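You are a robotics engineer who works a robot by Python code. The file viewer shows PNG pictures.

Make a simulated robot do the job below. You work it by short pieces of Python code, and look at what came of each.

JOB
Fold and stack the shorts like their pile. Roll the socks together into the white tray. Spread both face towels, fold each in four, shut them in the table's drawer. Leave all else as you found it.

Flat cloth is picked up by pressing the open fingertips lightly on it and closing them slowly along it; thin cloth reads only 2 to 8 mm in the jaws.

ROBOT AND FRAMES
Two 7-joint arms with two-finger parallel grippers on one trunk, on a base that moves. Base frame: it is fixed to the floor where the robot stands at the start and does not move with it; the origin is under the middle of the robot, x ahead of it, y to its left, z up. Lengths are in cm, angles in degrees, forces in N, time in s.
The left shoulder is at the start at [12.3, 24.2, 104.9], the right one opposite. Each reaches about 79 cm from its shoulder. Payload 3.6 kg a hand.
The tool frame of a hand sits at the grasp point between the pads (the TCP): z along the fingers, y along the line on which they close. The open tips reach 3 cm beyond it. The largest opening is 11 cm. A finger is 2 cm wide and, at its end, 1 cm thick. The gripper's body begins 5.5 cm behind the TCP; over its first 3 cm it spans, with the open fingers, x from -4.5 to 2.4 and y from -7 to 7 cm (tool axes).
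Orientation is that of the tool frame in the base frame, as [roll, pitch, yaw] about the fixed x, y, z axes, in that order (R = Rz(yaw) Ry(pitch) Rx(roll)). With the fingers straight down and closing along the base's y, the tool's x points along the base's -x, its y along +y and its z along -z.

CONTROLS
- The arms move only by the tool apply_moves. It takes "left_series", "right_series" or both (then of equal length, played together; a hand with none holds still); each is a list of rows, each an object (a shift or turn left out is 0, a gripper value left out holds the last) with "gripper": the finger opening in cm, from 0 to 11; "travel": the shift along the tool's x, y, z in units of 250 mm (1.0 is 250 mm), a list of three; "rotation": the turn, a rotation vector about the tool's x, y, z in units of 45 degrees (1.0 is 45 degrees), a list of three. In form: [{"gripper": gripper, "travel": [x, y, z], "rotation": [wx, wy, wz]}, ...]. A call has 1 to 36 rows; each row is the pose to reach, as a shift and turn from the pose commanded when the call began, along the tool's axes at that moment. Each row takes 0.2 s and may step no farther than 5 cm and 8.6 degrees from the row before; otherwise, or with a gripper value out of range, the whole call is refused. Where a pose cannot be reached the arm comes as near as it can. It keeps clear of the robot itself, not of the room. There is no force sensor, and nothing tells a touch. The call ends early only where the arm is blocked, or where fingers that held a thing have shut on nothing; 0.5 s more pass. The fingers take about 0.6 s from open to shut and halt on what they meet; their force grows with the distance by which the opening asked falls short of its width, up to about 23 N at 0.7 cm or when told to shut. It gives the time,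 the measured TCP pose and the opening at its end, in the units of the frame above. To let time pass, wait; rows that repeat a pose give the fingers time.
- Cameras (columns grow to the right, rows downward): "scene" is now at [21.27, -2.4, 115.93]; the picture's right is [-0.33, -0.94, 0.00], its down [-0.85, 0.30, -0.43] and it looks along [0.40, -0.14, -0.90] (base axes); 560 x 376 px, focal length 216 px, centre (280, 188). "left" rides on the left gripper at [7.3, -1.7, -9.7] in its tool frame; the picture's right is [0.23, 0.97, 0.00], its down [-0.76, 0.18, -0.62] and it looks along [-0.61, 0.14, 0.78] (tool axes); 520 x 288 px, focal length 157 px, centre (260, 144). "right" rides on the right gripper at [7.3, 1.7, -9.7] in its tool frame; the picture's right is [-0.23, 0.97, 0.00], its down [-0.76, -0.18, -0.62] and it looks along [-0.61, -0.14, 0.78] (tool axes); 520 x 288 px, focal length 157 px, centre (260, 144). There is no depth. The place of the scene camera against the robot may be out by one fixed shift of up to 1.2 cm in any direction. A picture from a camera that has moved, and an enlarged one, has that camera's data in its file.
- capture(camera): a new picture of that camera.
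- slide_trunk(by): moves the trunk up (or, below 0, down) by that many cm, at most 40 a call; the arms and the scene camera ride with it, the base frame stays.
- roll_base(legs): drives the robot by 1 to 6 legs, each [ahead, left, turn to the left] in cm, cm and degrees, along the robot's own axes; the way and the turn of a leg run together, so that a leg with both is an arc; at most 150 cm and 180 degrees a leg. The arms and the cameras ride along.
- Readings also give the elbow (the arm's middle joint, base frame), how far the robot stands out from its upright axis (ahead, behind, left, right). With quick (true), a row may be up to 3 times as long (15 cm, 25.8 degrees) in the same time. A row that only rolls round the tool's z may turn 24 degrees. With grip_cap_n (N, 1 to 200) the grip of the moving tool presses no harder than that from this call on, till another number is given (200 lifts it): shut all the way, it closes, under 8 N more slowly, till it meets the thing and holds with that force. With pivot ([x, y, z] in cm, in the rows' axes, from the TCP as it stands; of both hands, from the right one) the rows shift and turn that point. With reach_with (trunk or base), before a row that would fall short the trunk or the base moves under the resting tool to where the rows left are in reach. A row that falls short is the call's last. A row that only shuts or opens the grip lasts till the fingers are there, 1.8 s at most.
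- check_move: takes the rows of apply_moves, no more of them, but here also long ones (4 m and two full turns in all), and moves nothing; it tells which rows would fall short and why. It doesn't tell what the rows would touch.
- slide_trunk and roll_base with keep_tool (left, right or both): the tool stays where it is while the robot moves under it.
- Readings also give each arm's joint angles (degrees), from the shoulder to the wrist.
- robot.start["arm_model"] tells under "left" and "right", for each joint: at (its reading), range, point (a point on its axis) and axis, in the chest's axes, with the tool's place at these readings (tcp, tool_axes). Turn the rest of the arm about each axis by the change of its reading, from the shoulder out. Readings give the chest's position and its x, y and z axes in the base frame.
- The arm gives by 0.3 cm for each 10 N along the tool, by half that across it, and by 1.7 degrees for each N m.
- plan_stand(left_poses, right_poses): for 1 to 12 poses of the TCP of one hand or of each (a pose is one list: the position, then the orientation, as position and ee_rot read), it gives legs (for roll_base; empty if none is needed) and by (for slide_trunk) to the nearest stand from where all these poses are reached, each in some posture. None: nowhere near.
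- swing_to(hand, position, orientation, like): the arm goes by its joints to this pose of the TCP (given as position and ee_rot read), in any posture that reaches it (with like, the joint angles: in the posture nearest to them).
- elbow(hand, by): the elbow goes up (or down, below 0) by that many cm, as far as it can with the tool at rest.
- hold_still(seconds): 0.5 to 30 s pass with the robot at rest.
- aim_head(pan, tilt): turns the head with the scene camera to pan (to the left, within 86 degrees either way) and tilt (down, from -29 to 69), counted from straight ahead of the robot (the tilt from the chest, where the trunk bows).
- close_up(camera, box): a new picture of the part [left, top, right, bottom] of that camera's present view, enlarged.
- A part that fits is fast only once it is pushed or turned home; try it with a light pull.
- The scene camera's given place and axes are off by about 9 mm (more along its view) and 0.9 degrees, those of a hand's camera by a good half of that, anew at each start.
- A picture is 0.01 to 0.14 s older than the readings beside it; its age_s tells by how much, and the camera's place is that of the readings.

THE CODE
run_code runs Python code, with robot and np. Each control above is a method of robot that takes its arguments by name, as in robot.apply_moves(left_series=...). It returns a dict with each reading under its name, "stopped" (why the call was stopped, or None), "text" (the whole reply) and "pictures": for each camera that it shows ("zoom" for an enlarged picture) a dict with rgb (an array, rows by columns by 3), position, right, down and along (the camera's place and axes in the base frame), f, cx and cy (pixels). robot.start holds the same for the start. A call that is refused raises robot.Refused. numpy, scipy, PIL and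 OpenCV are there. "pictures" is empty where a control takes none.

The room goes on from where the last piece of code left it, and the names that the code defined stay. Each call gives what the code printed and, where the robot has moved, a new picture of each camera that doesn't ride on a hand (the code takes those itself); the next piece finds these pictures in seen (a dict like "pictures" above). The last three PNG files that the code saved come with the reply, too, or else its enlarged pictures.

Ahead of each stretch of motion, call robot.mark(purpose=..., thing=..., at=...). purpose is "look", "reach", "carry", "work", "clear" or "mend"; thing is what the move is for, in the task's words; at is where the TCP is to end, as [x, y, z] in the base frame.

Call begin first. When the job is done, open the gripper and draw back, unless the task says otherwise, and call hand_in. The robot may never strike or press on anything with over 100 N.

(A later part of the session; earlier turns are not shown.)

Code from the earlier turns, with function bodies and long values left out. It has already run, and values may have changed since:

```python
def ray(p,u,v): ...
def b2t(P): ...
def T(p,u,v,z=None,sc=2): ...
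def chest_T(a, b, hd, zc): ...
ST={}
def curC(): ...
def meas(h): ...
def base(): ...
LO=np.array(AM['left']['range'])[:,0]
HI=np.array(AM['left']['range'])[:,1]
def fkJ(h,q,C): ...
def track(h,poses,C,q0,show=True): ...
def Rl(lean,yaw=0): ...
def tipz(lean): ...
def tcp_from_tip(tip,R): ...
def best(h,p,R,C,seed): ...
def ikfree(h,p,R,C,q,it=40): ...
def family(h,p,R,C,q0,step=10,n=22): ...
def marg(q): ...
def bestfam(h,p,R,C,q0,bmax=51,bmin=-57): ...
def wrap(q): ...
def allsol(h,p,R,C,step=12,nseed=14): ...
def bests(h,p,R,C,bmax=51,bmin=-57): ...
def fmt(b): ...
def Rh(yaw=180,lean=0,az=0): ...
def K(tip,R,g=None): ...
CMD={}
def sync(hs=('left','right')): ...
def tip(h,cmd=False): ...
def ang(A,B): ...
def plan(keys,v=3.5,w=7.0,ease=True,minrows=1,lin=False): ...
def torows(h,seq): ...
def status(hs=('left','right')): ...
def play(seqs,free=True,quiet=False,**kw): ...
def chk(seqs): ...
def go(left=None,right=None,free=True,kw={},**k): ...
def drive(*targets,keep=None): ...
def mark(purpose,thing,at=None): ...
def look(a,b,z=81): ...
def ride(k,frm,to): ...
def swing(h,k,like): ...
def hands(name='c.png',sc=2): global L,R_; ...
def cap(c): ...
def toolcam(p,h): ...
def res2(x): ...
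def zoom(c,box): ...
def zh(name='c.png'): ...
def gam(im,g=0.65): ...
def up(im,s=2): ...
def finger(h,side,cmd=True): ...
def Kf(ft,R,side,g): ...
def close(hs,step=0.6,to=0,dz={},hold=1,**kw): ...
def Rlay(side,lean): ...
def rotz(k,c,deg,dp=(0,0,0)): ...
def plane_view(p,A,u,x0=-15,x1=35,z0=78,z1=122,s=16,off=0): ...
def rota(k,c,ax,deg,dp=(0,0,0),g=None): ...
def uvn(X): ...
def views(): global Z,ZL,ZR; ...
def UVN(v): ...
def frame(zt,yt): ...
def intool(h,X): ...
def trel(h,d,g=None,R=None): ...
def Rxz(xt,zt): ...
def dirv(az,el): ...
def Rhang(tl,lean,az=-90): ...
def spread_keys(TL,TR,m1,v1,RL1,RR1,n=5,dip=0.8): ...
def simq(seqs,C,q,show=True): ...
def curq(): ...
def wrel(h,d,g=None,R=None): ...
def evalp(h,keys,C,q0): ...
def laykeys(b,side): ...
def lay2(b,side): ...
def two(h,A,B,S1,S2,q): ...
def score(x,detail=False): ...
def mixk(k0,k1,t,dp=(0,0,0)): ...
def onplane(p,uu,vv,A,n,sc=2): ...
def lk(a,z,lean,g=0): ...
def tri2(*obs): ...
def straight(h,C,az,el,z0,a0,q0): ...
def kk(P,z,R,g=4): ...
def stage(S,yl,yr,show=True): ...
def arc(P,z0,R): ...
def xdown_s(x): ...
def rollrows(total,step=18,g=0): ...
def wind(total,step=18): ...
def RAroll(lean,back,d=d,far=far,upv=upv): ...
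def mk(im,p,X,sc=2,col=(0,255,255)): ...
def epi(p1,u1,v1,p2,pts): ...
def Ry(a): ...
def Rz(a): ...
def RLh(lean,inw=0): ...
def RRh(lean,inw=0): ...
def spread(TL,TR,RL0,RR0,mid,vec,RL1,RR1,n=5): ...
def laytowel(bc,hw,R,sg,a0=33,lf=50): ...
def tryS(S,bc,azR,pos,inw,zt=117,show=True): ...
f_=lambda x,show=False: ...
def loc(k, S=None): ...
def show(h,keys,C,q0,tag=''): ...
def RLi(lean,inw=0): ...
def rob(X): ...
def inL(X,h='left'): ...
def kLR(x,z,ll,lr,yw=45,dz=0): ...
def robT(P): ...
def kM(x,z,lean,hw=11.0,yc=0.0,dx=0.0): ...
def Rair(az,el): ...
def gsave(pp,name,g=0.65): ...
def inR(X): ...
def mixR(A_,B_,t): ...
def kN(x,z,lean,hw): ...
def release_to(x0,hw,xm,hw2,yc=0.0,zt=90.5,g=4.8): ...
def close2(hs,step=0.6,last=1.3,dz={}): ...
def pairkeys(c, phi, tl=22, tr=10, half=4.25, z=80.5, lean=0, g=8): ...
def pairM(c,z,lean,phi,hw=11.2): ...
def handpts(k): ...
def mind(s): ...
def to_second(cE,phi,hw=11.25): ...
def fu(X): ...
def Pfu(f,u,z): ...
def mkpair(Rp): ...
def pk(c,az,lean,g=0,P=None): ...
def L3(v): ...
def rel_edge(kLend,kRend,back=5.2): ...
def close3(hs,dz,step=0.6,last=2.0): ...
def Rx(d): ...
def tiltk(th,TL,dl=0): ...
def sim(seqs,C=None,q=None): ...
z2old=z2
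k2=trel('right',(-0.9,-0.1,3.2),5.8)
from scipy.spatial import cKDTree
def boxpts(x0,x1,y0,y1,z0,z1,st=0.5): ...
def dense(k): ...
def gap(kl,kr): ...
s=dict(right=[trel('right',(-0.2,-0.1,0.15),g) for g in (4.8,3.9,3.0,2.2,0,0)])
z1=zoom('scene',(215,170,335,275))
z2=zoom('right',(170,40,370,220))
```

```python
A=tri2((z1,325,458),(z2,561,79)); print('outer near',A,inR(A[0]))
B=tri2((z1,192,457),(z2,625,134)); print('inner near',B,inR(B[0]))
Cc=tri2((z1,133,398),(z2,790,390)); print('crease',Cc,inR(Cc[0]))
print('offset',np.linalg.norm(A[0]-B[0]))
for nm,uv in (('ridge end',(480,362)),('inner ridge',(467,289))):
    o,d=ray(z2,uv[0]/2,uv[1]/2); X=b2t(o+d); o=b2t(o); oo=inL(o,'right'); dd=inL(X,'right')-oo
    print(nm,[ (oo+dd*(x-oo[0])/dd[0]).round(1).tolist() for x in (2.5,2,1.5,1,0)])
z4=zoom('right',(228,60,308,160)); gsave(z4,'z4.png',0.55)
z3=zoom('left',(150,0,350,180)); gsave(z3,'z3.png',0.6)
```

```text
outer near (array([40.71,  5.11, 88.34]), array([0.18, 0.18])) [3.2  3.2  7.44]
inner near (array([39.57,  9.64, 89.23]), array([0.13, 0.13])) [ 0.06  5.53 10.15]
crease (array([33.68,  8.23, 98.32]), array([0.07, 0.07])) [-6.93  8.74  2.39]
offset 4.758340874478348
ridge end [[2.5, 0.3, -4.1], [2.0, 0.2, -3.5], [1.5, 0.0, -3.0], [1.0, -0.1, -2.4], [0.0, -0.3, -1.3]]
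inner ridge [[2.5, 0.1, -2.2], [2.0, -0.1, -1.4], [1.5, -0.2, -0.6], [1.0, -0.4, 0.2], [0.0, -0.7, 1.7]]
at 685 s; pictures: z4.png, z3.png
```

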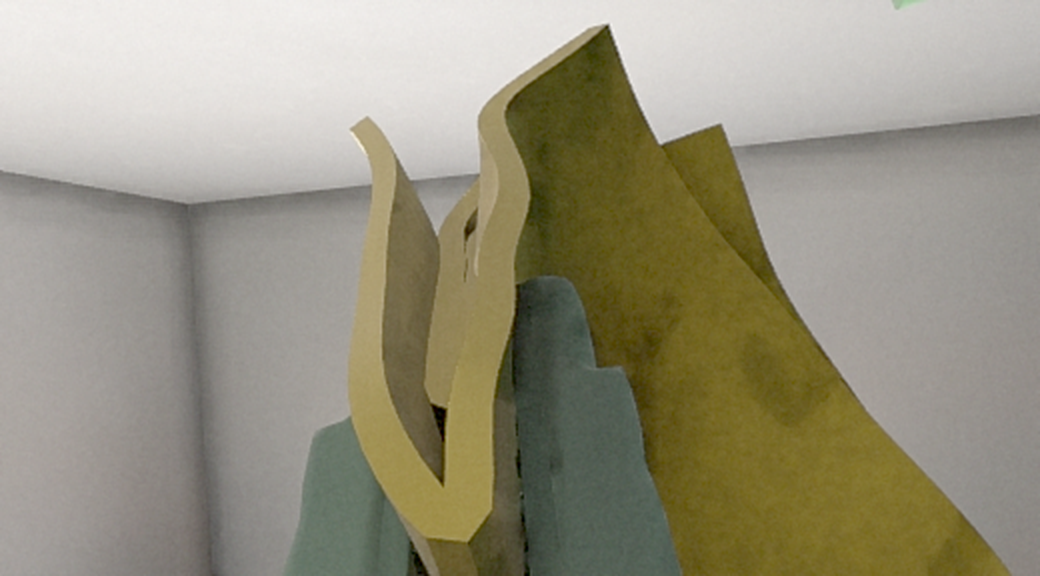

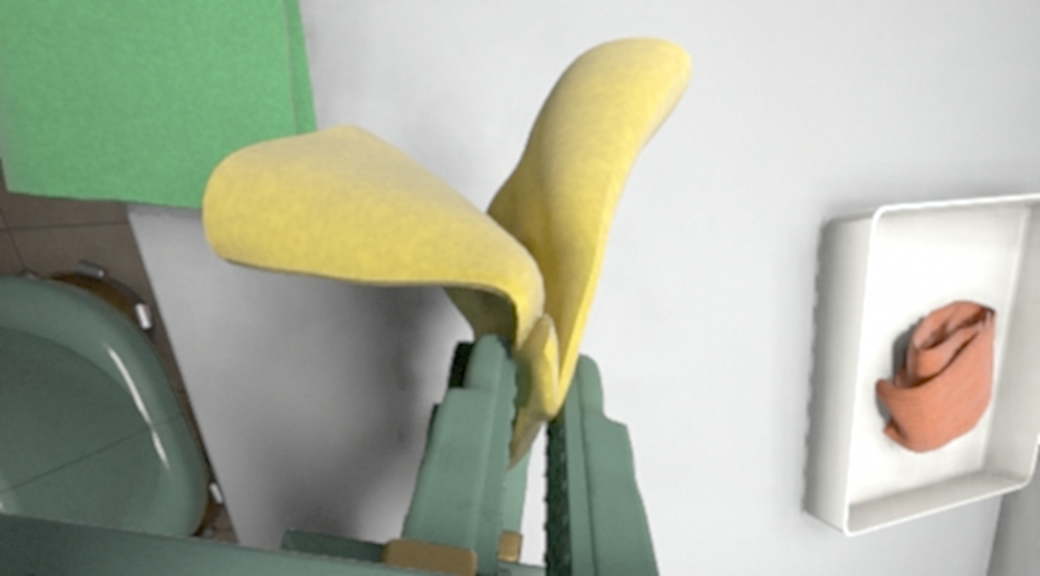

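```python
import datetime; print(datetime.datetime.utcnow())
TLc=tip('left',True)
def rotk(k,R_,c,d=(0,0,0),g=None): return (c+R_@(k[0]-c)+np.array(d,float),R_@k[1],g)
kl0=(CMD['left'][0],CMD['left'][1],0); kr0=(CMD['right'][0],CMD['right'][1],0)
piv=TLc-1.5*CMD['left'][1][:,2]
for thl,thr in ((6,20),(6,30),(6,38)):
    kl=rotk(kl0,Rx(thl),piv,(0,0,1.5),0); kr=rotk(kr0,Rx(thr),piv,(0,0,1.5),0)
    s=plan(dict(left=[rotk(kl0,Rx(thl/2),piv,(0,0,0.75),0),kl],right=[rotk(kr0,Rx(thr/2),piv,(0,0,0.75),0),kr]),v=2.5,w=6)
    print(thl,thr,'gap',gap(kl,kr).round(1),'low z',(kr[0]+kr[1]@np.array([9.5,1.7,-9.7])).round(1), 'finger dir',kr[1][:,2].round(2)); sim(s)
    show('right',[kr],curC(),ST['right_joint angles'])
```

```text
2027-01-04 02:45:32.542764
6 20 gap 3.7 low z [35.6 -7.5 88.9] finger dir [ 0.38  0.91 -0.19]
   left max elbow b 20 min 19, minz 117 maxerr 0.0 minmarg 22
   right max elbow b -40 min -41, minz 104 maxerr 0.0 minmarg 44
Traceback (most recent call last):
  File "code330", line 10, in <module>
    show('right',[kr],curC(),ST['right_joint angles'])
    ~~~~^^^^^^^^^^^^^^^^^^^^^^^^^^^^^^^^^^^^^^^^^^^^^^
  File "code199", line 7, in show
    e=evalp(h,[k],C,q); q=e['q']
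  File "code99", line 12, in evalp
    o=track(h,dense(k0,keys),C,q0,show=False)
              ~~~~~^^^^^^^^^
TypeError: dense() takes 1 positional argument but 2 were given
at 685 s; pictures: none, as the robot has not moved
```

```python
import linecache,re
densepts=dense
def gap(kl,kr): return cKDTree(densepts(kl)).query(densepts(kr))[0].min()
src=None
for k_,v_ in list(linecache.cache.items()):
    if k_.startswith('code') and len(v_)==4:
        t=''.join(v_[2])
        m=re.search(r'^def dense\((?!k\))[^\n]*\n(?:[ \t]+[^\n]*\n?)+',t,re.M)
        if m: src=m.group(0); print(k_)
print(src); exec(src)
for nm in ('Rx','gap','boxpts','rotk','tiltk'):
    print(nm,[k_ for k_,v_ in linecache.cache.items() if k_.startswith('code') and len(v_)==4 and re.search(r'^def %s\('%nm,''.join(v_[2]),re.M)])
for thl,thr in ((6,20),(6,30),(6,38)):
    kl=rotk(kl0,Rx(thl),piv,(0,0,1.5),0); kr=rotk(kr0,Rx(thr),piv,(0,0,1.5),0)
    s=plan(dict(left=[rotk(kl0,Rx(thl/2),piv,(0,0,0.75),0),kl],right=[rotk(kr0,Rx(thr/2),piv,(0,0,0.75),0),kr]),v=2.5,w=6)
    print(thl,thr,'gap',gap(kl,kr).round(1),'low z',(kr[0]+kr[1]@np.array([9.5,1.7,-9.7])).round(1), 'finger dir',kr[1][:,2].round(2)); sim(s)
    show('right',[kr],curC(),ST['right_joint angles'])
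```

```text
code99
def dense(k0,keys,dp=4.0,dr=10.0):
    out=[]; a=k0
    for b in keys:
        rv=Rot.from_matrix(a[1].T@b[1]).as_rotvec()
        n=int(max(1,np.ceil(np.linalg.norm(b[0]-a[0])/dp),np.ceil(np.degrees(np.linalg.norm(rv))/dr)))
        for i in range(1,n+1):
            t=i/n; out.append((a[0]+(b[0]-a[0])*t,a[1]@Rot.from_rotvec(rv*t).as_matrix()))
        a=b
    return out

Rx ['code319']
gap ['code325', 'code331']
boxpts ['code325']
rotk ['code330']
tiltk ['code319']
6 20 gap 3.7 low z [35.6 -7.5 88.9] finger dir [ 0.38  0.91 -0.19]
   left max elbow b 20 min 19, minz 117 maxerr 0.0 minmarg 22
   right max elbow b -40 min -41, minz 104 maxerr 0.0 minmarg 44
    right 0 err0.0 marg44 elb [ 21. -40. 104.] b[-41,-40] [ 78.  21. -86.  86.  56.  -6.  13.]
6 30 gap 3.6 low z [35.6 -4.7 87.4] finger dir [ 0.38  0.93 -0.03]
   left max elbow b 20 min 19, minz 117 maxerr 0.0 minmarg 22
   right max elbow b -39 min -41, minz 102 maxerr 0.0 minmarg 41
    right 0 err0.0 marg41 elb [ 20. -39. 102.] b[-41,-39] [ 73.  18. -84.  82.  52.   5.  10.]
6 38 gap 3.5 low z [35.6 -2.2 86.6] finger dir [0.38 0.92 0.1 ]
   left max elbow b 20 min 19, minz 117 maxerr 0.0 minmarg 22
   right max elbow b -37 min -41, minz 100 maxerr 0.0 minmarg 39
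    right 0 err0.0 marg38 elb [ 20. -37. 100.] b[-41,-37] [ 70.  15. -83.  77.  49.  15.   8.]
at 685 s; pictures: none, as the robot has not moved
```

```python
thl,thr=6,36
kl=rotk(kl0,Rx(thl),piv,(0,0,2.5),0); kr=rotk(kr0,Rx(thr),piv,(0,0,2.5),0)
s=plan(dict(left=[rotk(kl0,Rx(thl/2),piv,(0,0,1.5),0),kl],right=[rotk(kr0,Rx(thr/2),piv,(0,0,1.5),0),kr]),v=2.5,w=7)
for g in (2.6,4.2,4.2):
    s['left'].append((kl[0],kl[1],0)); s['right'].append((kr[0],kr[1],g))
chk(s)
mark('mend','yellow face towel',kr[0])
play(s,free=False)
z1=zoom('scene',(195,160,315,265)); gsave(z1,'z1.png',0.55)
z2=zoom('right',(170,40,370,220)); gsave(z2,'z2.png',0.6)
```

```text
every row is in reach
rows 10 t 687.8
  left tip [ 40.99   3.23 104.1 ] d [-0.02  0.07  0.02] dR0.5 w 0.99 elb [ 20.  19. 121.] q [110, 9, -91, 78, 125, -140, 8]
  right tip [42.03  7.44 97.94] d [-0.   -0.09 -0.14] dR0.1 w 4.22 elb [ 20. -38. 101.] q [72, 17, -83, 80, 52, 12, 8]
at 688 s; pictures: scene, z1.png, z2.png
```

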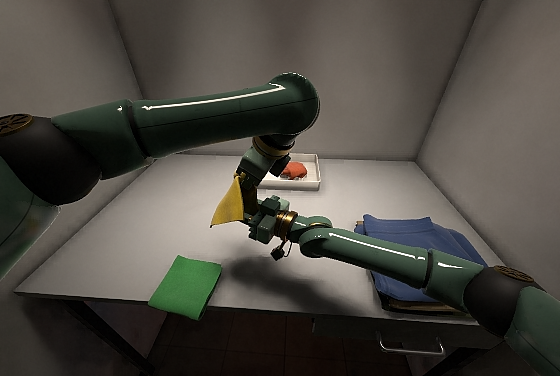

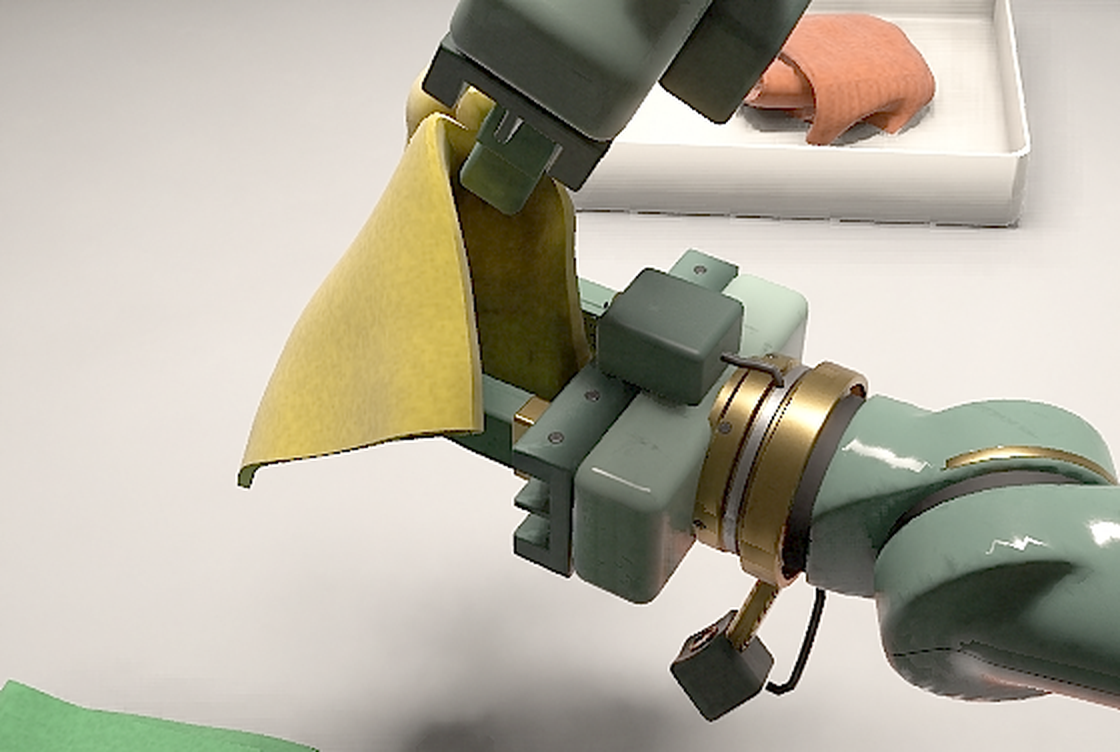

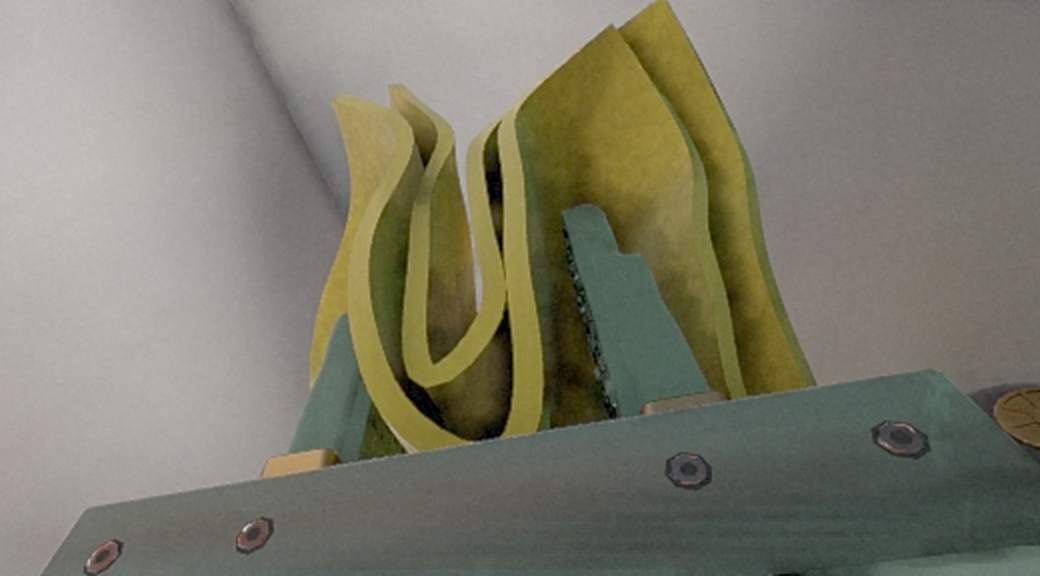

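```python
r0=cap('right'); gsave(r0,'z2.png',0.6)
l0=cap('left'); gsave(l0,'z3.png',0.6)
for nm,uv in (('outer ridge',(470,457)),('inner ridge',(430,386)),('outer near c',(612,25)),('inner near c',(660,0)),('outer far c',(335,98)),('inner far c',(393,87))):
    o,d=ray(z2,uv[0]/2,uv[1]/2); X=b2t(o+d); o=b2t(o); oo=inL(o,'right'); dd=inL(X,'right')-oo
    print(nm,[ (oo+dd*(x-oo[0])/dd[0]).round(1).tolist() for x in (5,4,3,2.5,2)])
print(inR(tip('left')))
```

```text
outer ridge [[5.0, 0.8, -7.7], [4.0, 0.6, -6.9], [3.0, 0.3, -6.1], [2.5, 0.2, -5.7], [2.0, 0.0, -5.3]]
inner ridge [[5.0, 0.6, -7.1], [4.0, 0.2, -6.0], [3.0, -0.2, -4.9], [2.5, -0.4, -4.4], [2.0, -0.6, -3.9]]
outer near c [[5.0, 3.8, 2.6], [4.0, 4.9, 8.3], [3.0, 6.0, 14.0], [2.5, 6.6, 16.9], [2.0, 7.1, 19.7]]
inner near c [[5.0, 5.1, 3.9], [4.0, 6.9, 10.3], [3.0, 8.6, 16.6], [2.5, 9.5, 19.8], [2.0, 10.4, 22.9]]
outer far c [[5.0, -2.4, 2.9], [4.0, -4.2, 8.7], [3.0, -6.1, 14.5], [2.5, -7.0, 17.4], [2.0, -7.9, 20.4]]
inner far c [[5.0, -1.0, 2.3], [4.0, -2.1, 7.9], [3.0, -3.2, 13.5], [2.5, -3.8, 16.3], [2.0, -4.3, 19.1]]
[-6.45 -0.44 -0.86]
at 688 s; pictures: z2.png, z3.png
```

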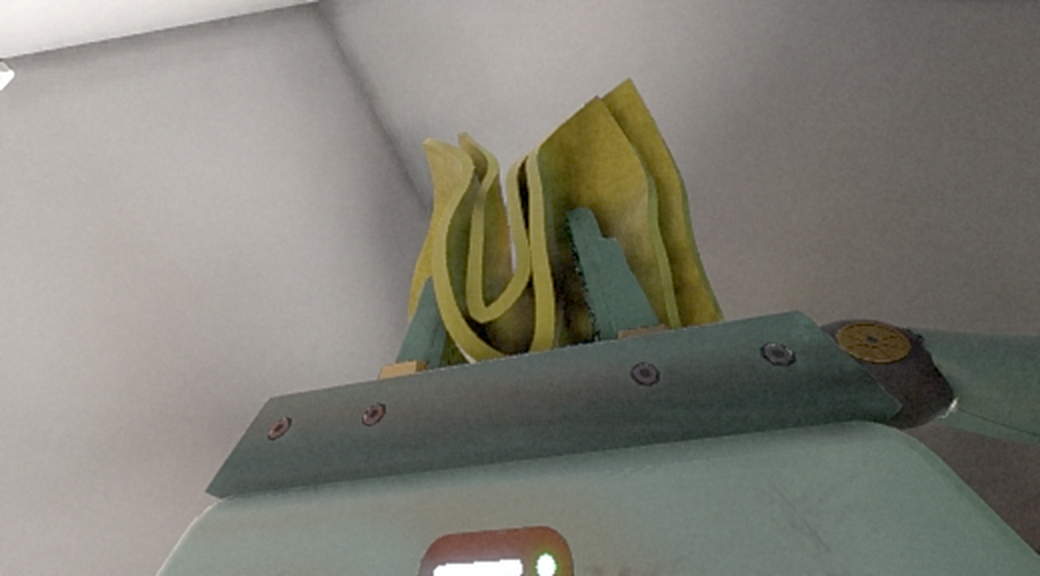

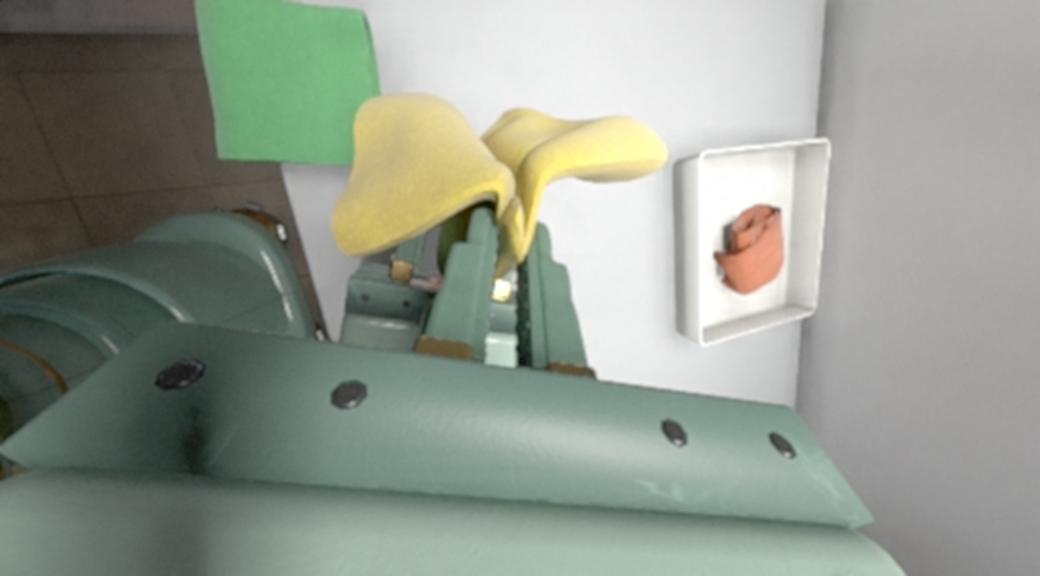

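```python
up=np.array([0,0,2.5])
# final right pose: earlier deep pose (kr0), withdrawn along the fingers, riding with the left's extra 6 deg
krf=(kr0[0]+kr0[1]@np.array([0.0,0.3,-2.3]),kr0[1],3.4)
krf=rotk(krf,Rx(6),piv,up,3.4)
krm=rotk((kr0[0]+kr0[1]@np.array([0,0.1,-0.5]),kr0[1],3.4),Rx(20),piv,up,3.4)
s=plan(dict(right=[krm,krf]),v=1.4,w=5)
s['right'].append(s['right'][-1])
sim(s); chk(s)
mark('mend','yellow face towel',krf[0])
play(s,free=False)
z1=zoom('scene',(205,160,325,265)); gsave(z1,'z1.png',0.55)
z2=zoom('right',(170,30,370,210)); gsave(z2,'z2.png',0.6)
```

```text
right max elbow b -38 min -44, minz 101 maxerr 0.0 minmarg 40
every row is in reach
rows 9 t 690.1
  right tip [40.88  1.35 97.34] d [-0.01 -0.06 -0.05] dR0.4 w 3.3 elb [ 21. -44. 109.] q [89, 28, -90, 97, 65, -24, 17]
at 690 s; pictures: scene, z1.png, z2.png
```

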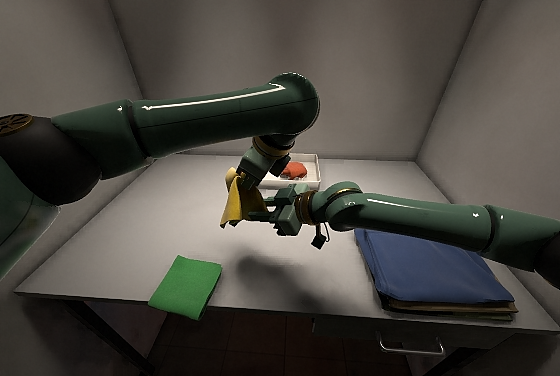

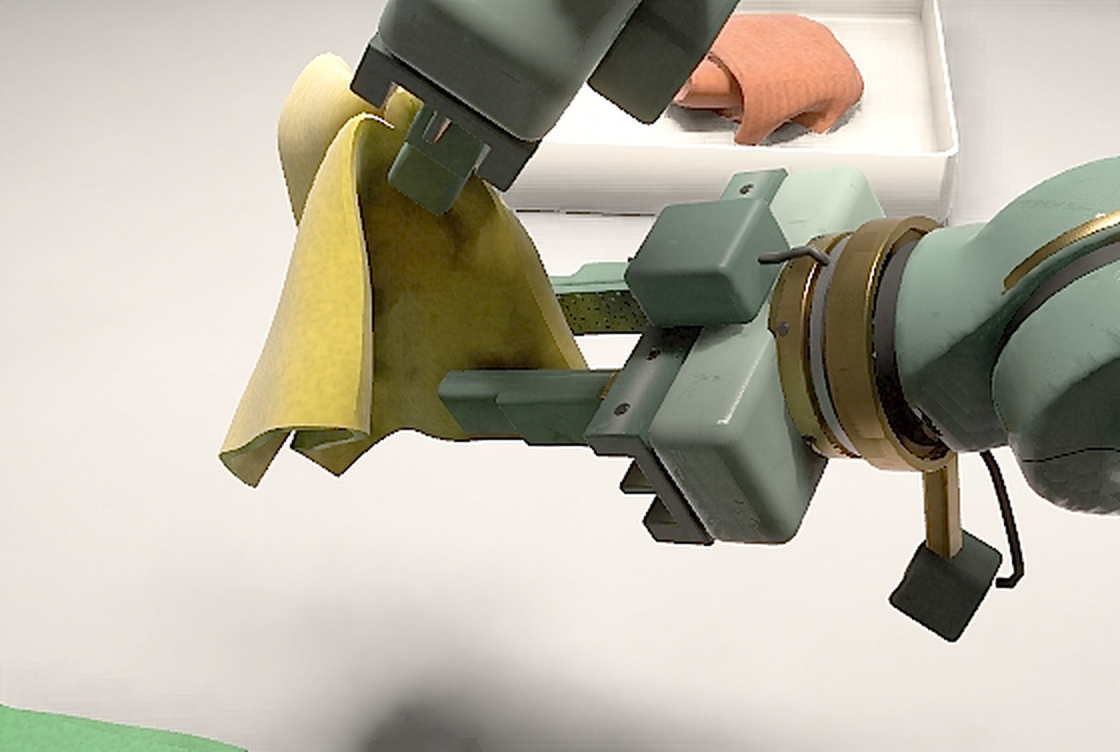

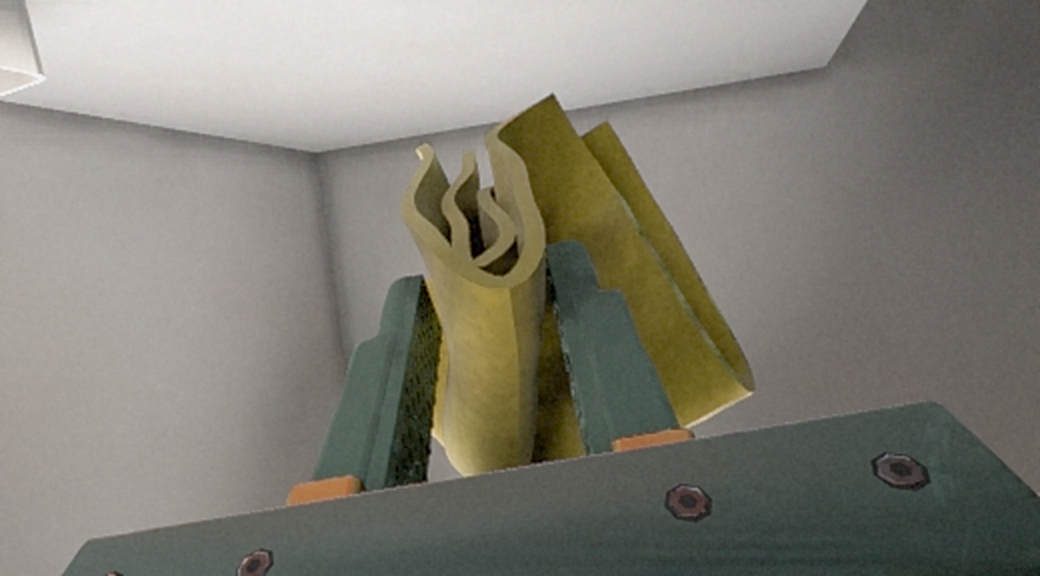

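```python
A=tri2((z1,340,476),(z2,553,95)); print('outer near',A,inR(A[0]))
B=tri2((z1,253,487),(z2,607,122)); print('inner near',B,inR(B[0]),np.linalg.norm(A[0]-B[0]))
for nm,uv in (('ridge end',(508,286)),('inner ridge',(476,266))):
    o,d=ray(z2,uv[0]/2,uv[1]/2); X=b2t(o+d); o=b2t(o); oo=inL(o,'right'); dd=inL(X,'right')-oo
    print(nm,[ (oo+dd*(x-oo[0])/dd[0]).round(1).tolist() for x in (3,2.5,2,1.5,1)])
for uv in ((585,368),(560,300),(530,240)):
    print(inR(onplane(z1,uv[0],uv[1],meas('right')[0]+meas('right')[1][:,1]*0.4,meas('right')[1][:,1])))
z4=zoom('right',(232,62,302,132)); gsave(z4,'z4.png',0.55)
```

```text
outer near (array([40.52,  6.82, 91.14]), array([0.12, 0.12])) [3.16 3.21 9.94]
inner near (array([39.22,  9.51, 91.74]), array([0.12, 0.12])) [ 1.43  5.22 11.45] 3.0501708058624746
ridge end [[3.0, 0.9, -2.1], [2.5, 0.8, -1.2], [2.0, 0.8, -0.3], [1.5, 0.7, 0.5], [1.0, 0.6, 1.4]]
inner ridge [[3.0, 0.3, -1.1], [2.5, 0.2, -0.2], [2.0, 0.1, 0.8], [1.5, -0.0, 1.8], [1.0, -0.2, 2.8]]
[ 0.84  0.4  -1.27]
[-2.16  0.4  -2.11]
[-4.64  0.4  -2.49]
at 691 s; pictures: z4.png
```

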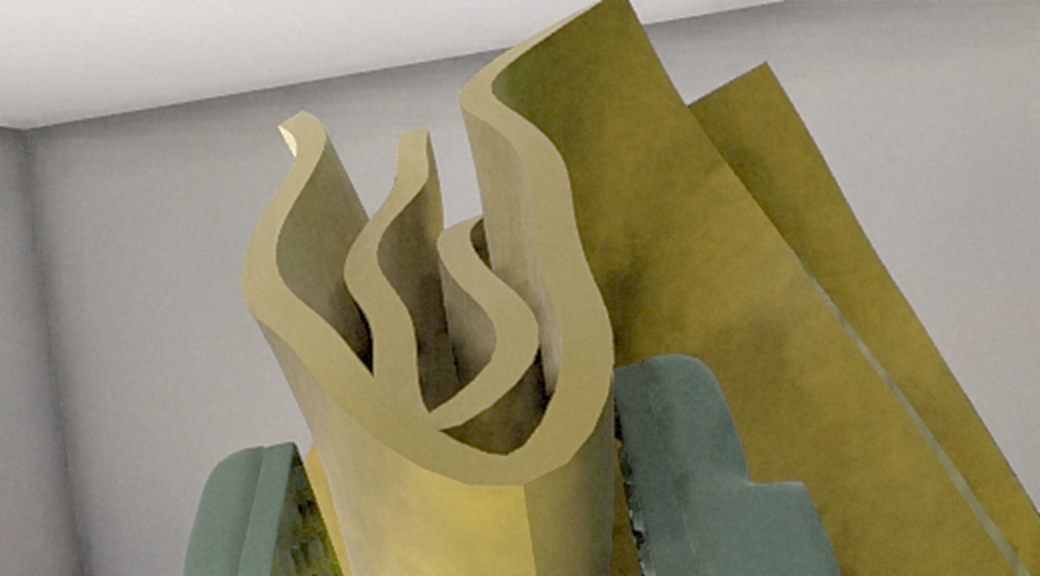

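```python
s=dict(right=[trel('right',(0.0,0.1,0.4),3.2),trel('right',(0.0,0.2,0.7),2.6),trel('right',(0.0,0.2,0.7),2.0),trel('right',(0.0,0.2,0.7),0),trel('right',(0.0,0.2,0.7),0)])
play(s,free=False)
z1=zoom('scene',(205,160,325,265)); gsave(z1,'z1.png',0.55)
z2=zoom('right',(170,30,370,210)); gsave(z2,'z2.png',0.6)
```

```text
rows 5 t 692.9
  right tip [40.96  1.98 96.99] d [ 0.01 -0.08 -0.09] dR0.4 w 1.02 elb [ 22. -43. 109.] q [88, 26, -91, 95, 66, -24, 17]
at 693 s; pictures: scene, z1.png, z2.png
```

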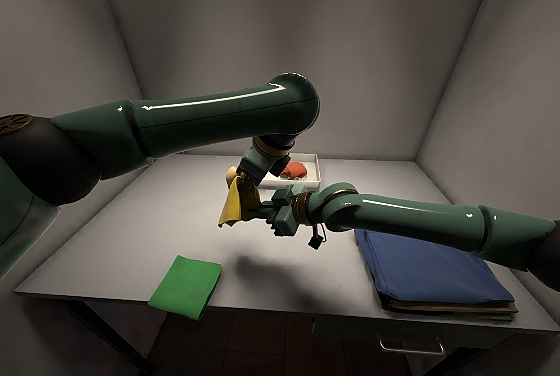

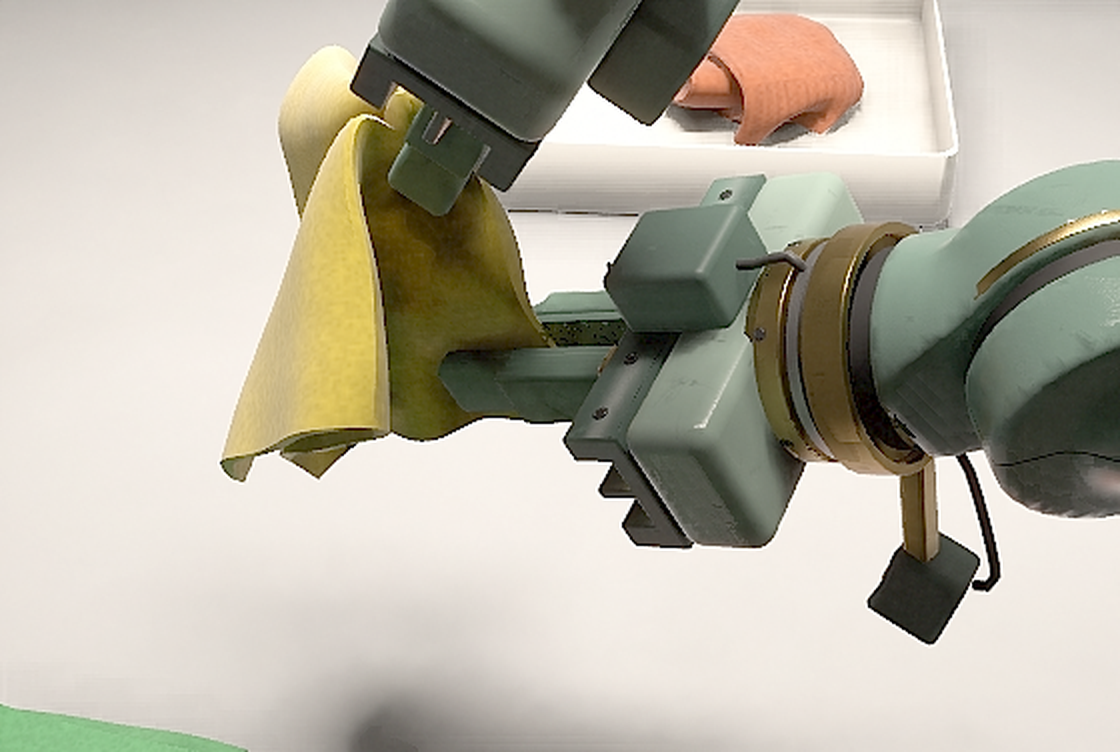

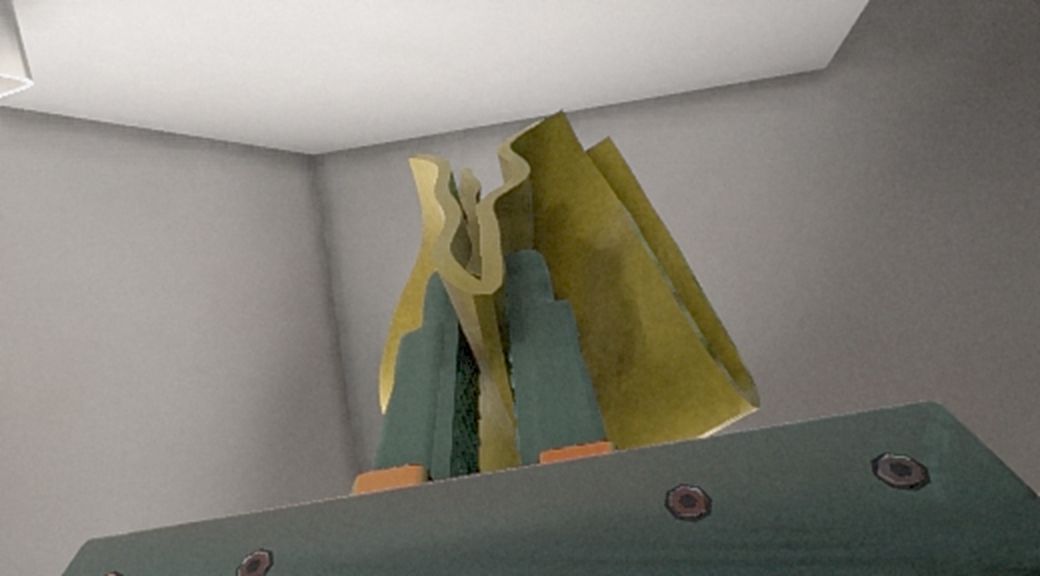

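```python
zd=zoom('scene',(300,290,520,376)); gsave(zd,'z1.png',0.5)
print(ST['stands out']); print(base(),curC())
```

```text
[62.0, 31.0, 32.0, 42.0]
[-17.42  -9.77   3.7 ] (array([-11.07,  -9.42, 115.47]), array([[ 0.98, -0.06,  0.18],
       [ 0.06,  1.  ,  0.01],
       [-0.18,  0.  ,  0.98]]))
at 693 s; pictures: z1.png
```

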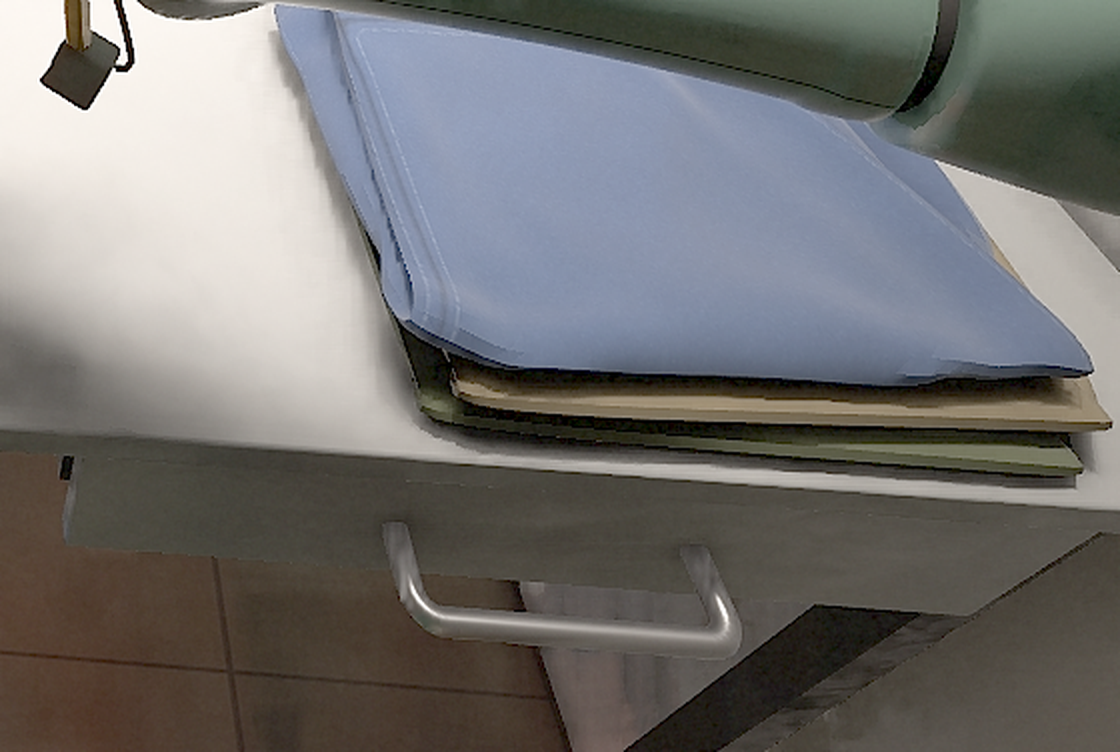

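```python
ax_=np.array([1.,0,0])
for A0 in (25.5,26.5):
  print('plane a',A0)
  for nm,uv in (('top edge L',(60,430)),('top edge R',(1100,510)),('top underside L',(40,455)),('front TL',(78,460)),('front BL',(66,541)),('front BR',(970,616)),('front TR',(1100,533)),('post L',(396,525)),('post R',(694,548))):
    print('  ',nm,onplane(zd,uv[0],uv[1],(A0,0,0),ax_).round(1))
for z in (71,72,73,74):
    print(z,'bar L',T(zd,440,622,z).round(1),'bar R',T(zd,722,642,z).round(1),'bar mid top/bot',T(zd,580,617,z).round(1),T(zd,580,648,z).round(1),'post',T(zd,396,525,z).round(1),T(zd,694,548,z).round(1))
```

```text
plane a 25.5
   top edge L [ 25.5 -13.1  80.8]
   top edge R [ 25.5 -55.5  81.1]
   top underside L [ 25.5 -12.5  78.3]
   front TL [ 25.5 -14.2  78.1]
   front BL [ 25.5 -14.4  69.3]
   front BR [ 25.5 -56.7  69.6]
   front TR [ 25.5 -56.7  79.1]
   post L [ 25.5 -29.1  74.2]
   post R [ 25.5 -42.3  74.4]
plane a 26.5
   top edge L [ 26.5 -13.4  78.6]
   top edge R [ 26.5 -57.6  78.9]
   top underside L [ 26.5 -12.6  76. ]
   front TL [ 26.5 -14.4  75.8]
   front BL [ 26.5 -14.7  66.5]
   front BR [ 26.5 -58.8  66.9]
   front TR [ 26.5 -58.9  76.8]
   post L [ 26.5 -30.1  71.7]
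   post R [ 26.5 -43.8  71.9]
71 bar L [ 22.9 -31.2  71. ] bar R [ 23.1 -43.7  71. ] bar mid top/bot [ 23.6 -37.7  71. ] [ 22.4 -37.2  71. ] post [ 26.8 -30.3  71. ] [ 26.9 -44.3  71. ]
72 bar L [ 22.5 -30.8  72. ] bar R [ 22.7 -43.1  72. ] bar mid top/bot [ 23.2 -37.2  72. ] [ 22.  -36.7  72. ] post [ 26.4 -30.   72. ] [ 26.5 -43.7  72. ]
73 bar L [ 22.2 -30.4  73. ] bar R [ 22.4 -42.5  73. ] bar mid top/bot [ 22.9 -36.7  73. ] [ 21.7 -36.2  73. ] post [ 26.  -29.6  73. ] [ 26.1 -43.1  73. ]
74 bar L [ 21.9 -30.1  74. ] bar R [ 22.1 -41.9  74. ] bar mid top/bot [ 22.5 -36.2  74. ] [ 21.4 -35.7  74. ] post [ 25.6 -29.2  74. ] [ 25.7 -42.5  74. ]
at 693 s; pictures: none, as the robot has not moved
```

```python
Rp=Rx(64)@Ry(22)
cP=(tip('left',True)+tip('right',True))/2
PAIR2={h:(Rp.T@(tip(h,True)-cP),Rp.T@CMD[h][1]) for h in ('left','right')}
print({h:(v[0].round(2),v[1].round(2)) for h,v in PAIR2.items()})
def pk2(c,lean,th=0,az=0,g=0):
    R_=Rz(az)@Rx(th)@Ry(lean)
    return tuple(K(np.array(c,float)+R_@PAIR2[h][0],R_@PAIR2[h][1],g) for h in ('left','right'))
S0=tuple(base()); C0=curC()
qL0=np.array(ST['left_joint angles']); qR0=np.array(ST['right_joint angles'])
back=[pk2(cP+(np.array([41,-3,95])-cP)*t,22,64*(1-t)) for t in (0.5,1)]
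qL1=show('left',[k[0] for k in back],C0,qL0); qR1=show('right',[k[1] for k in back],C0,qR0)
LAY=[(36.6,92.0,27),(37.4,90.9,34),(37.8,90.0,41),(37.6,89.4,46),(35,88.5,49),(32.2,87.4,52),(29.8,85.7,54),(27.9,84.0,55),(26.4,82.8,56),(25.7,82.4,56)]
def evalstand(A,B,Hd,zc,zc2,verbose=False):
    C=chest_T(A,B,Hd,zc); C2=chest_T(A,B,Hd,zc2); out=[]
    lay=[pk2((a_,-4.5,z_),l_) for a_,z_,l_ in LAY[::3]]
    eL=evalp('left',[k[0] for k in lay],C,qL1); eR=evalp('right',[k[1] for k in lay],C,qR1)
    out+= [('layL',eL),('layR',eR)]
    RH_=RRh(55)
    e1=evalp('right',[K((18,-22,86),RH_),K((19,-36.5,77),RH_),K((23.9,-36.5,72),RH_)],C2,eR['q']); out.append(('toH',e1))
    e2=evalp('right',[K((-2,-36.5,72),RH_)],C2,e1['q']); out.append(('pull',e2))
    e3=evalp('left',[K((19,-4.5,83),RLh(72)),K((25,-4.5,81),RLh(72))],C2,eL['q']); out.append(('pickY',e3))
    e4=evalp('left',[K((22,-8,95),Rz(-20)@RLh(40)),K((13,-45,90),Rz(-90)@RLh(15)),K((13,-54,79),Rz(-90)@RLh(25)),K((13,-45,71.5),Rz(-90)@RLh(40))],C2,e3['q']); out.append(('layY',e4))
    e5=evalp('left',[K((13,-35,86),Rz(-80)@RLh(35)),K((16,16,85),Rz(-10)@RLh(72)),K((25,16,81),Rz(-10)@RLh(72))],C2,e4['q']); out.append(('pickG',e5))
    e6=evalp('left',[K((22,10,95),Rz(-20)@RLh(40)),K((13,-30,90),Rz(-90)@RLh(15)),K((13,-39,79),Rz(-90)@RLh(25)),K((13,-30,71.5),Rz(-90)@RLh(38))],C2,e5['q']); out.append(('layG',e6))
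    print((A,B,Hd,zc,zc2),' '.join('%s:%.0f/%.0f'%(n,e['err'],e['marg']) for n,e in out),'| Rb %.0f Lb %.0f'%(min(e['bmin'] for n,e in out if n in('layR','toH','pull')),max(e['bmax'] for n,e in out if n not in('layR','toH','pull'))))
    if verbose:
        for n,e in out: print('   ',n,e['q'].round(0),'elb',e['o'][-1][2].round(0),'wr',e['o'][-1][3].round(0),'zmin %.0f'%e['zmin'])
for A in (-25,-30,-35):
    for B in (-10,-18):
        for zc2 in (115.4,105):
            evalstand(A,B,0,115.4,zc2)
```

```text
{'left': (array([0.41, 3.37, 0.96]), array([[-0.  ,  1.  , -0.01],
       [ 0.82,  0.  , -0.57],
       [-0.57, -0.01, -0.82]])), 'right': (array([-0.41, -3.37, -0.96]), array([[-0., -1.,  0.],
       [-1.,  0.,  0.],
       [-0., -0., -1.]]))}
    left 0 err0.0 marg29 elb [ 18.  26. 112.] b[21,26] [  93.   23.  -68.   89.  109. -118.   -4.]
    left 1 err0.0 marg48 elb [ 14.  30. 103.] b[28,30] [ 70.  30. -50.  94. 101. -89. -24.]
    right 0 err0.0 marg44 elb [ 23. -40. 118.] b[-43,-40] [ 106.   21. -103.   94.   88.  -52.   16.]
    right 1 err0.0 marg30 elb [ 23. -32. 123.] b[-38,-32] [ 116.    7. -113.   84.  108.  -79.   16.]
(-25, -10, 0, 115.4, 115.4) layL:0/23 layR:0/14 toH:0/2 pull:0/2 pickY:0/17 layY:35/1 pickG:0/1 layG:3/1 | Rb -58 Lb 40
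(-25, -10, 0, 115.4, 105) layL:0/23 layR:0/14 toH:7/1 pull:4/1 pickY:0/3 layY:27/1 pickG:13/4 layG:6/1 | Rb -62 Lb 45
(-25, -18, 0, 115.4, 115.4) layL:0/23 layR:0/2 toH:0/3 pull:0/3 pickY:0/13 layY:20/1 pickG:1/2 layG:0/4 | Rb -59 Lb 37
(-25, -18, 0, 115.4, 105) layL:0/23 layR:0/2 toH:6/3 pull:4/1 pickY:5/3 layY:18/1 pickG:9/1 layG:25/2 | Rb -61 Lb 38
(-30, -10, 0, 115.4, 115.4) layL:0/32 layR:0/16 toH:0/3 pull:0/4 pickY:0/23 layY:35/1 pickG:0/1 layG:3/1 | Rb -58 Lb 32
(-30, -10, 0, 115.4, 105) layL:0/32 layR:0/16 toH:4/2 pull:4/3 pickY:0/9 layY:29/1 pickG:6/1 layG:3/2 | Rb -62 Lb 45
(-30, -18, 0, 115.4, 115.4) layL:0/33 layR:0/1 toH:0/2 pull:0/2 pickY:0/20 layY:10/1 pickG:0/8 layG:0/13 | Rb -58 Lb 37
(-30, -18, 0, 115.4, 105) layL:0/33 layR:0/1 toH:1/1 pull:4/1 pickY:1/2 layY:20/1 pickG:6/2 layG:0/5 | Rb -61 Lb 38
(-35, -10, 0, 115.4, 115.4) layL:0/40 layR:0/10 toH:0/3 pull:0/3 pickY:0/22 layY:29/1 pickG:0/6 layG:6/1 | Rb -58 Lb 42
(-35, -10, 0, 115.4, 105) layL:0/40 layR:0/10 toH:0/2 pull:5/1 pickY:0/16 layY:33/2 pickG:4/3 layG:9/3 | Rb -61 Lb 45
(-35, -18, 0, 115.4, 115.4) layL:0/44 layR:3/4 toH:0/19 pull:0/16 pickY:0/26 layY:22/1 pickG:0/10 layG:0/9 | Rb -61 Lb 35
(-35, -18, 0, 115.4, 105) layL:0/44 layR:3/4 toH:0/8 pull:3/1 pickY:0/7 layY:20/1 pickG:3/3 layG:0/14 | Rb -64 Lb 38
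at 693 s; pictures: none, as the robot has not moved
```

```python
print(LO,HI)
evalstand(-30,-18,0,115.4,115.4,True)
evalstand(-30,-15,-15,115.4,115.4,True)
for A,B,Hd in ((-28,-12,-15),(-28,-12,-25),(-28,-20,-10),(-32,-18,-15),(-24,-14,-20),(-24,-8,-30),(-30,-10,-25)):
    for zc2 in (115.4,110): evalstand(A,B,Hd,115.4,zc2)
```

```text
[ -66.  -23. -147.    2. -164. -164. -172.] [170. 147. 147. 144. 164. 164. 172.]
(-30, -18, 0, 115.4, 115.4) layL:0/33 layR:0/1 toH:0/2 pull:0/2 pickY:0/20 layY:10/1 pickG:0/8 layG:0/13 | Rb -58 Lb 37
    layL [ 22.  44. -30. 111.  60. -39. -65.] elb [-14.  27.  93.] wr [10. 11. 94.] zmin 93
    layR [ 102.  -22. -137.   79.   65.  -81.   65.] elb [  7. -29. 114.] wr [ 8. -8. 94.] zmin 114
    toH [  92.   23. -145.  104.   21.  -83.   74.] elb [  7. -53. 108.] wr [  6. -36.  85.] zmin 108
    pull [  56.   35. -140.  129.   20. -141.   90.] elb [ -4. -58.  95.] wr [-20. -36.  85.] zmin 95
    pickY [  4.   2. -22. 111. -24. -45. -42.] elb [-22.   6.  84.] wr [ 4. -4. 88.] zmin 84
    layY [  67.  -18.  -99.   47.   95.  -40. -111.] elb [ 2. -6. 99.] wr [ 13. -31.  88.] zmin 84
    pickG [ 51.  71. -86. 108. -38. -42.  45.] elb [-13.  35. 105.] wr [ 4. 20. 88.] zmin 101
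    layG [ 68.  12. -97.  82.  84. -44. -99.] elb [ 5. 10. 98.] wr [ 13. -16.  89.] zmin 98
(-30, -15, -15, 115.4, 115.4) layL:0/21 layR:8/2 toH:0/12 pull:0/16 pickY:0/12 layY:8/1 pickG:1/1 layG:0/2 | Rb -64 Lb 36
    layL [ -3.  56. -13. 123.  38. -30. -41.] elb [-10.  31.  97.] wr [10. 11. 94.] zmin 97
    layR [ 64. -18. -93.  68.  24. -87.  20.] elb [ -3. -35.  98.] wr [ 8. -8. 94.] zmin 98
    toH [ 63.  27. -99.  92.   8. -62.  20.] elb [ -9. -58.  97.] wr [  6. -37.  85.] zmin 95
    pull [  38.   48. -107.  128.  -15.  -91.   34.] elb [-24. -64.  94.] wr [-20. -36.  85.] zmin 94
    pickY [ -6.   3. -12. 120. -30. -48. -34.] elb [-21.   9.  84.] wr [ 4. -4. 88.] zmin 84
    layY [ 65.  -1. -91.  64.  74. -41. -88.] elb [ 8. -4. 97.] wr [ 13. -31.  88.] zmin 84
    pickG [ 34.  85. -83. 117. -38. -63.  62.] elb [ -5.  35. 110.] wr [ 4. 20. 88.] zmin 98
    layG [ 35.  18. -52.  95.  67. -73. -97.] elb [ 0.  9. 88.] wr [ 13. -16.  89.] zmin 88
(-28, -12, -15, 115.4, 115.4) layL:0/17 layR:13/1 toH:0/18 pull:0/15 pickY:0/10 layY:16/1 pickG:3/3 layG:2/1 | Rb -63 Lb 39
(-28, -12, -15, 115.4, 110) layL:0/17 layR:13/1 toH:0/13 pull:0/2 pickY:0/2 layY:11/1 pickG:9/5 layG:18/1 | Rb -64 Lb 39
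(-28, -12, -25, 115.4, 115.4) layL:0/13 layR:23/1 toH:0/8 pull:0/17 pickY:0/5 layY:6/1 pickG:6/3 layG:16/1 | Rb -60 Lb 35
(-28, -12, -25, 115.4, 110) layL:0/13 layR:23/1 toH:0/7 pull:0/5 pickY:3/1 layY:8/1 pickG:10/5 layG:12/1 | Rb -61 Lb 35
(-28, -20, -10, 115.4, 115.4) layL:0/23 layR:18/1 toH:0/9 pull:0/17 pickY:0/10 layY:1/1 pickG:1/1 layG:20/3 | Rb -65 Lb 33
(-28, -20, -10, 115.4, 110) layL:0/23 layR:18/1 toH:0/8 pull:0/5 pickY:3/4 layY:15/1 pickG:8/5 layG:15/1 | Rb -65 Lb 33
(-32, -18, -15, 115.4, 115.4) layL:0/26 layR:25/2 toH:0/8 pull:0/19 pickY:0/13 layY:1/1 pickG:0/2 layG:0/7 | Rb -60 Lb 34
(-32, -18, -15, 115.4, 110) layL:0/26 layR:25/2 toH:0/7 pull:0/6 pickY:0/2 layY:12/1 pickG:6/2 layG:16/1 | Rb -61 Lb 33
(-24, -14, -20, 115.4, 115.4) layL:0/9 layR:18/1 toH:0/12 pull:0/14 pickY:0/3 layY:7/1 pickG:5/2 layG:20/1 | Rb -63 Lb 35
(-24, -14, -20, 115.4, 110) layL:0/9 layR:18/1 toH:0/11 pull:0/2 pickY:3/2 layY:15/1 pickG:13/4 layG:14/1 | Rb -65 Lb 35
(-24, -8, -30, 115.4, 115.4) layL:0/4 layR:23/3 toH:0/13 pull:0/17 pickY:0/1 layY:7/1 pickG:6/3 layG:19/1 | Rb -59 Lb 36
(-24, -8, -30, 115.4, 110) layL:0/4 layR:23/3 toH:0/12 pull:0/4 pickY:4/3 layY:9/1 pickG:10/3 layG:14/1 | Rb -60 Lb 35
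(-30, -10, -25, 115.4, 115.4) layL:0/15 layR:23/1 toH:0/10 pull:0/19 pickY:0/8 layY:5/1 pickG:3/1 layG:17/1 | Rb -60 Lb 37
(-30, -10, -25, 115.4, 110) layL:0/15 layR:23/1 toH:0/9 pull:0/6 pickY:1/2 layY:7/1 pickG:8/3 layG:16/1 | Rb -61 Lb 36
at 693 s; pictures: none, as the robot has not moved
```

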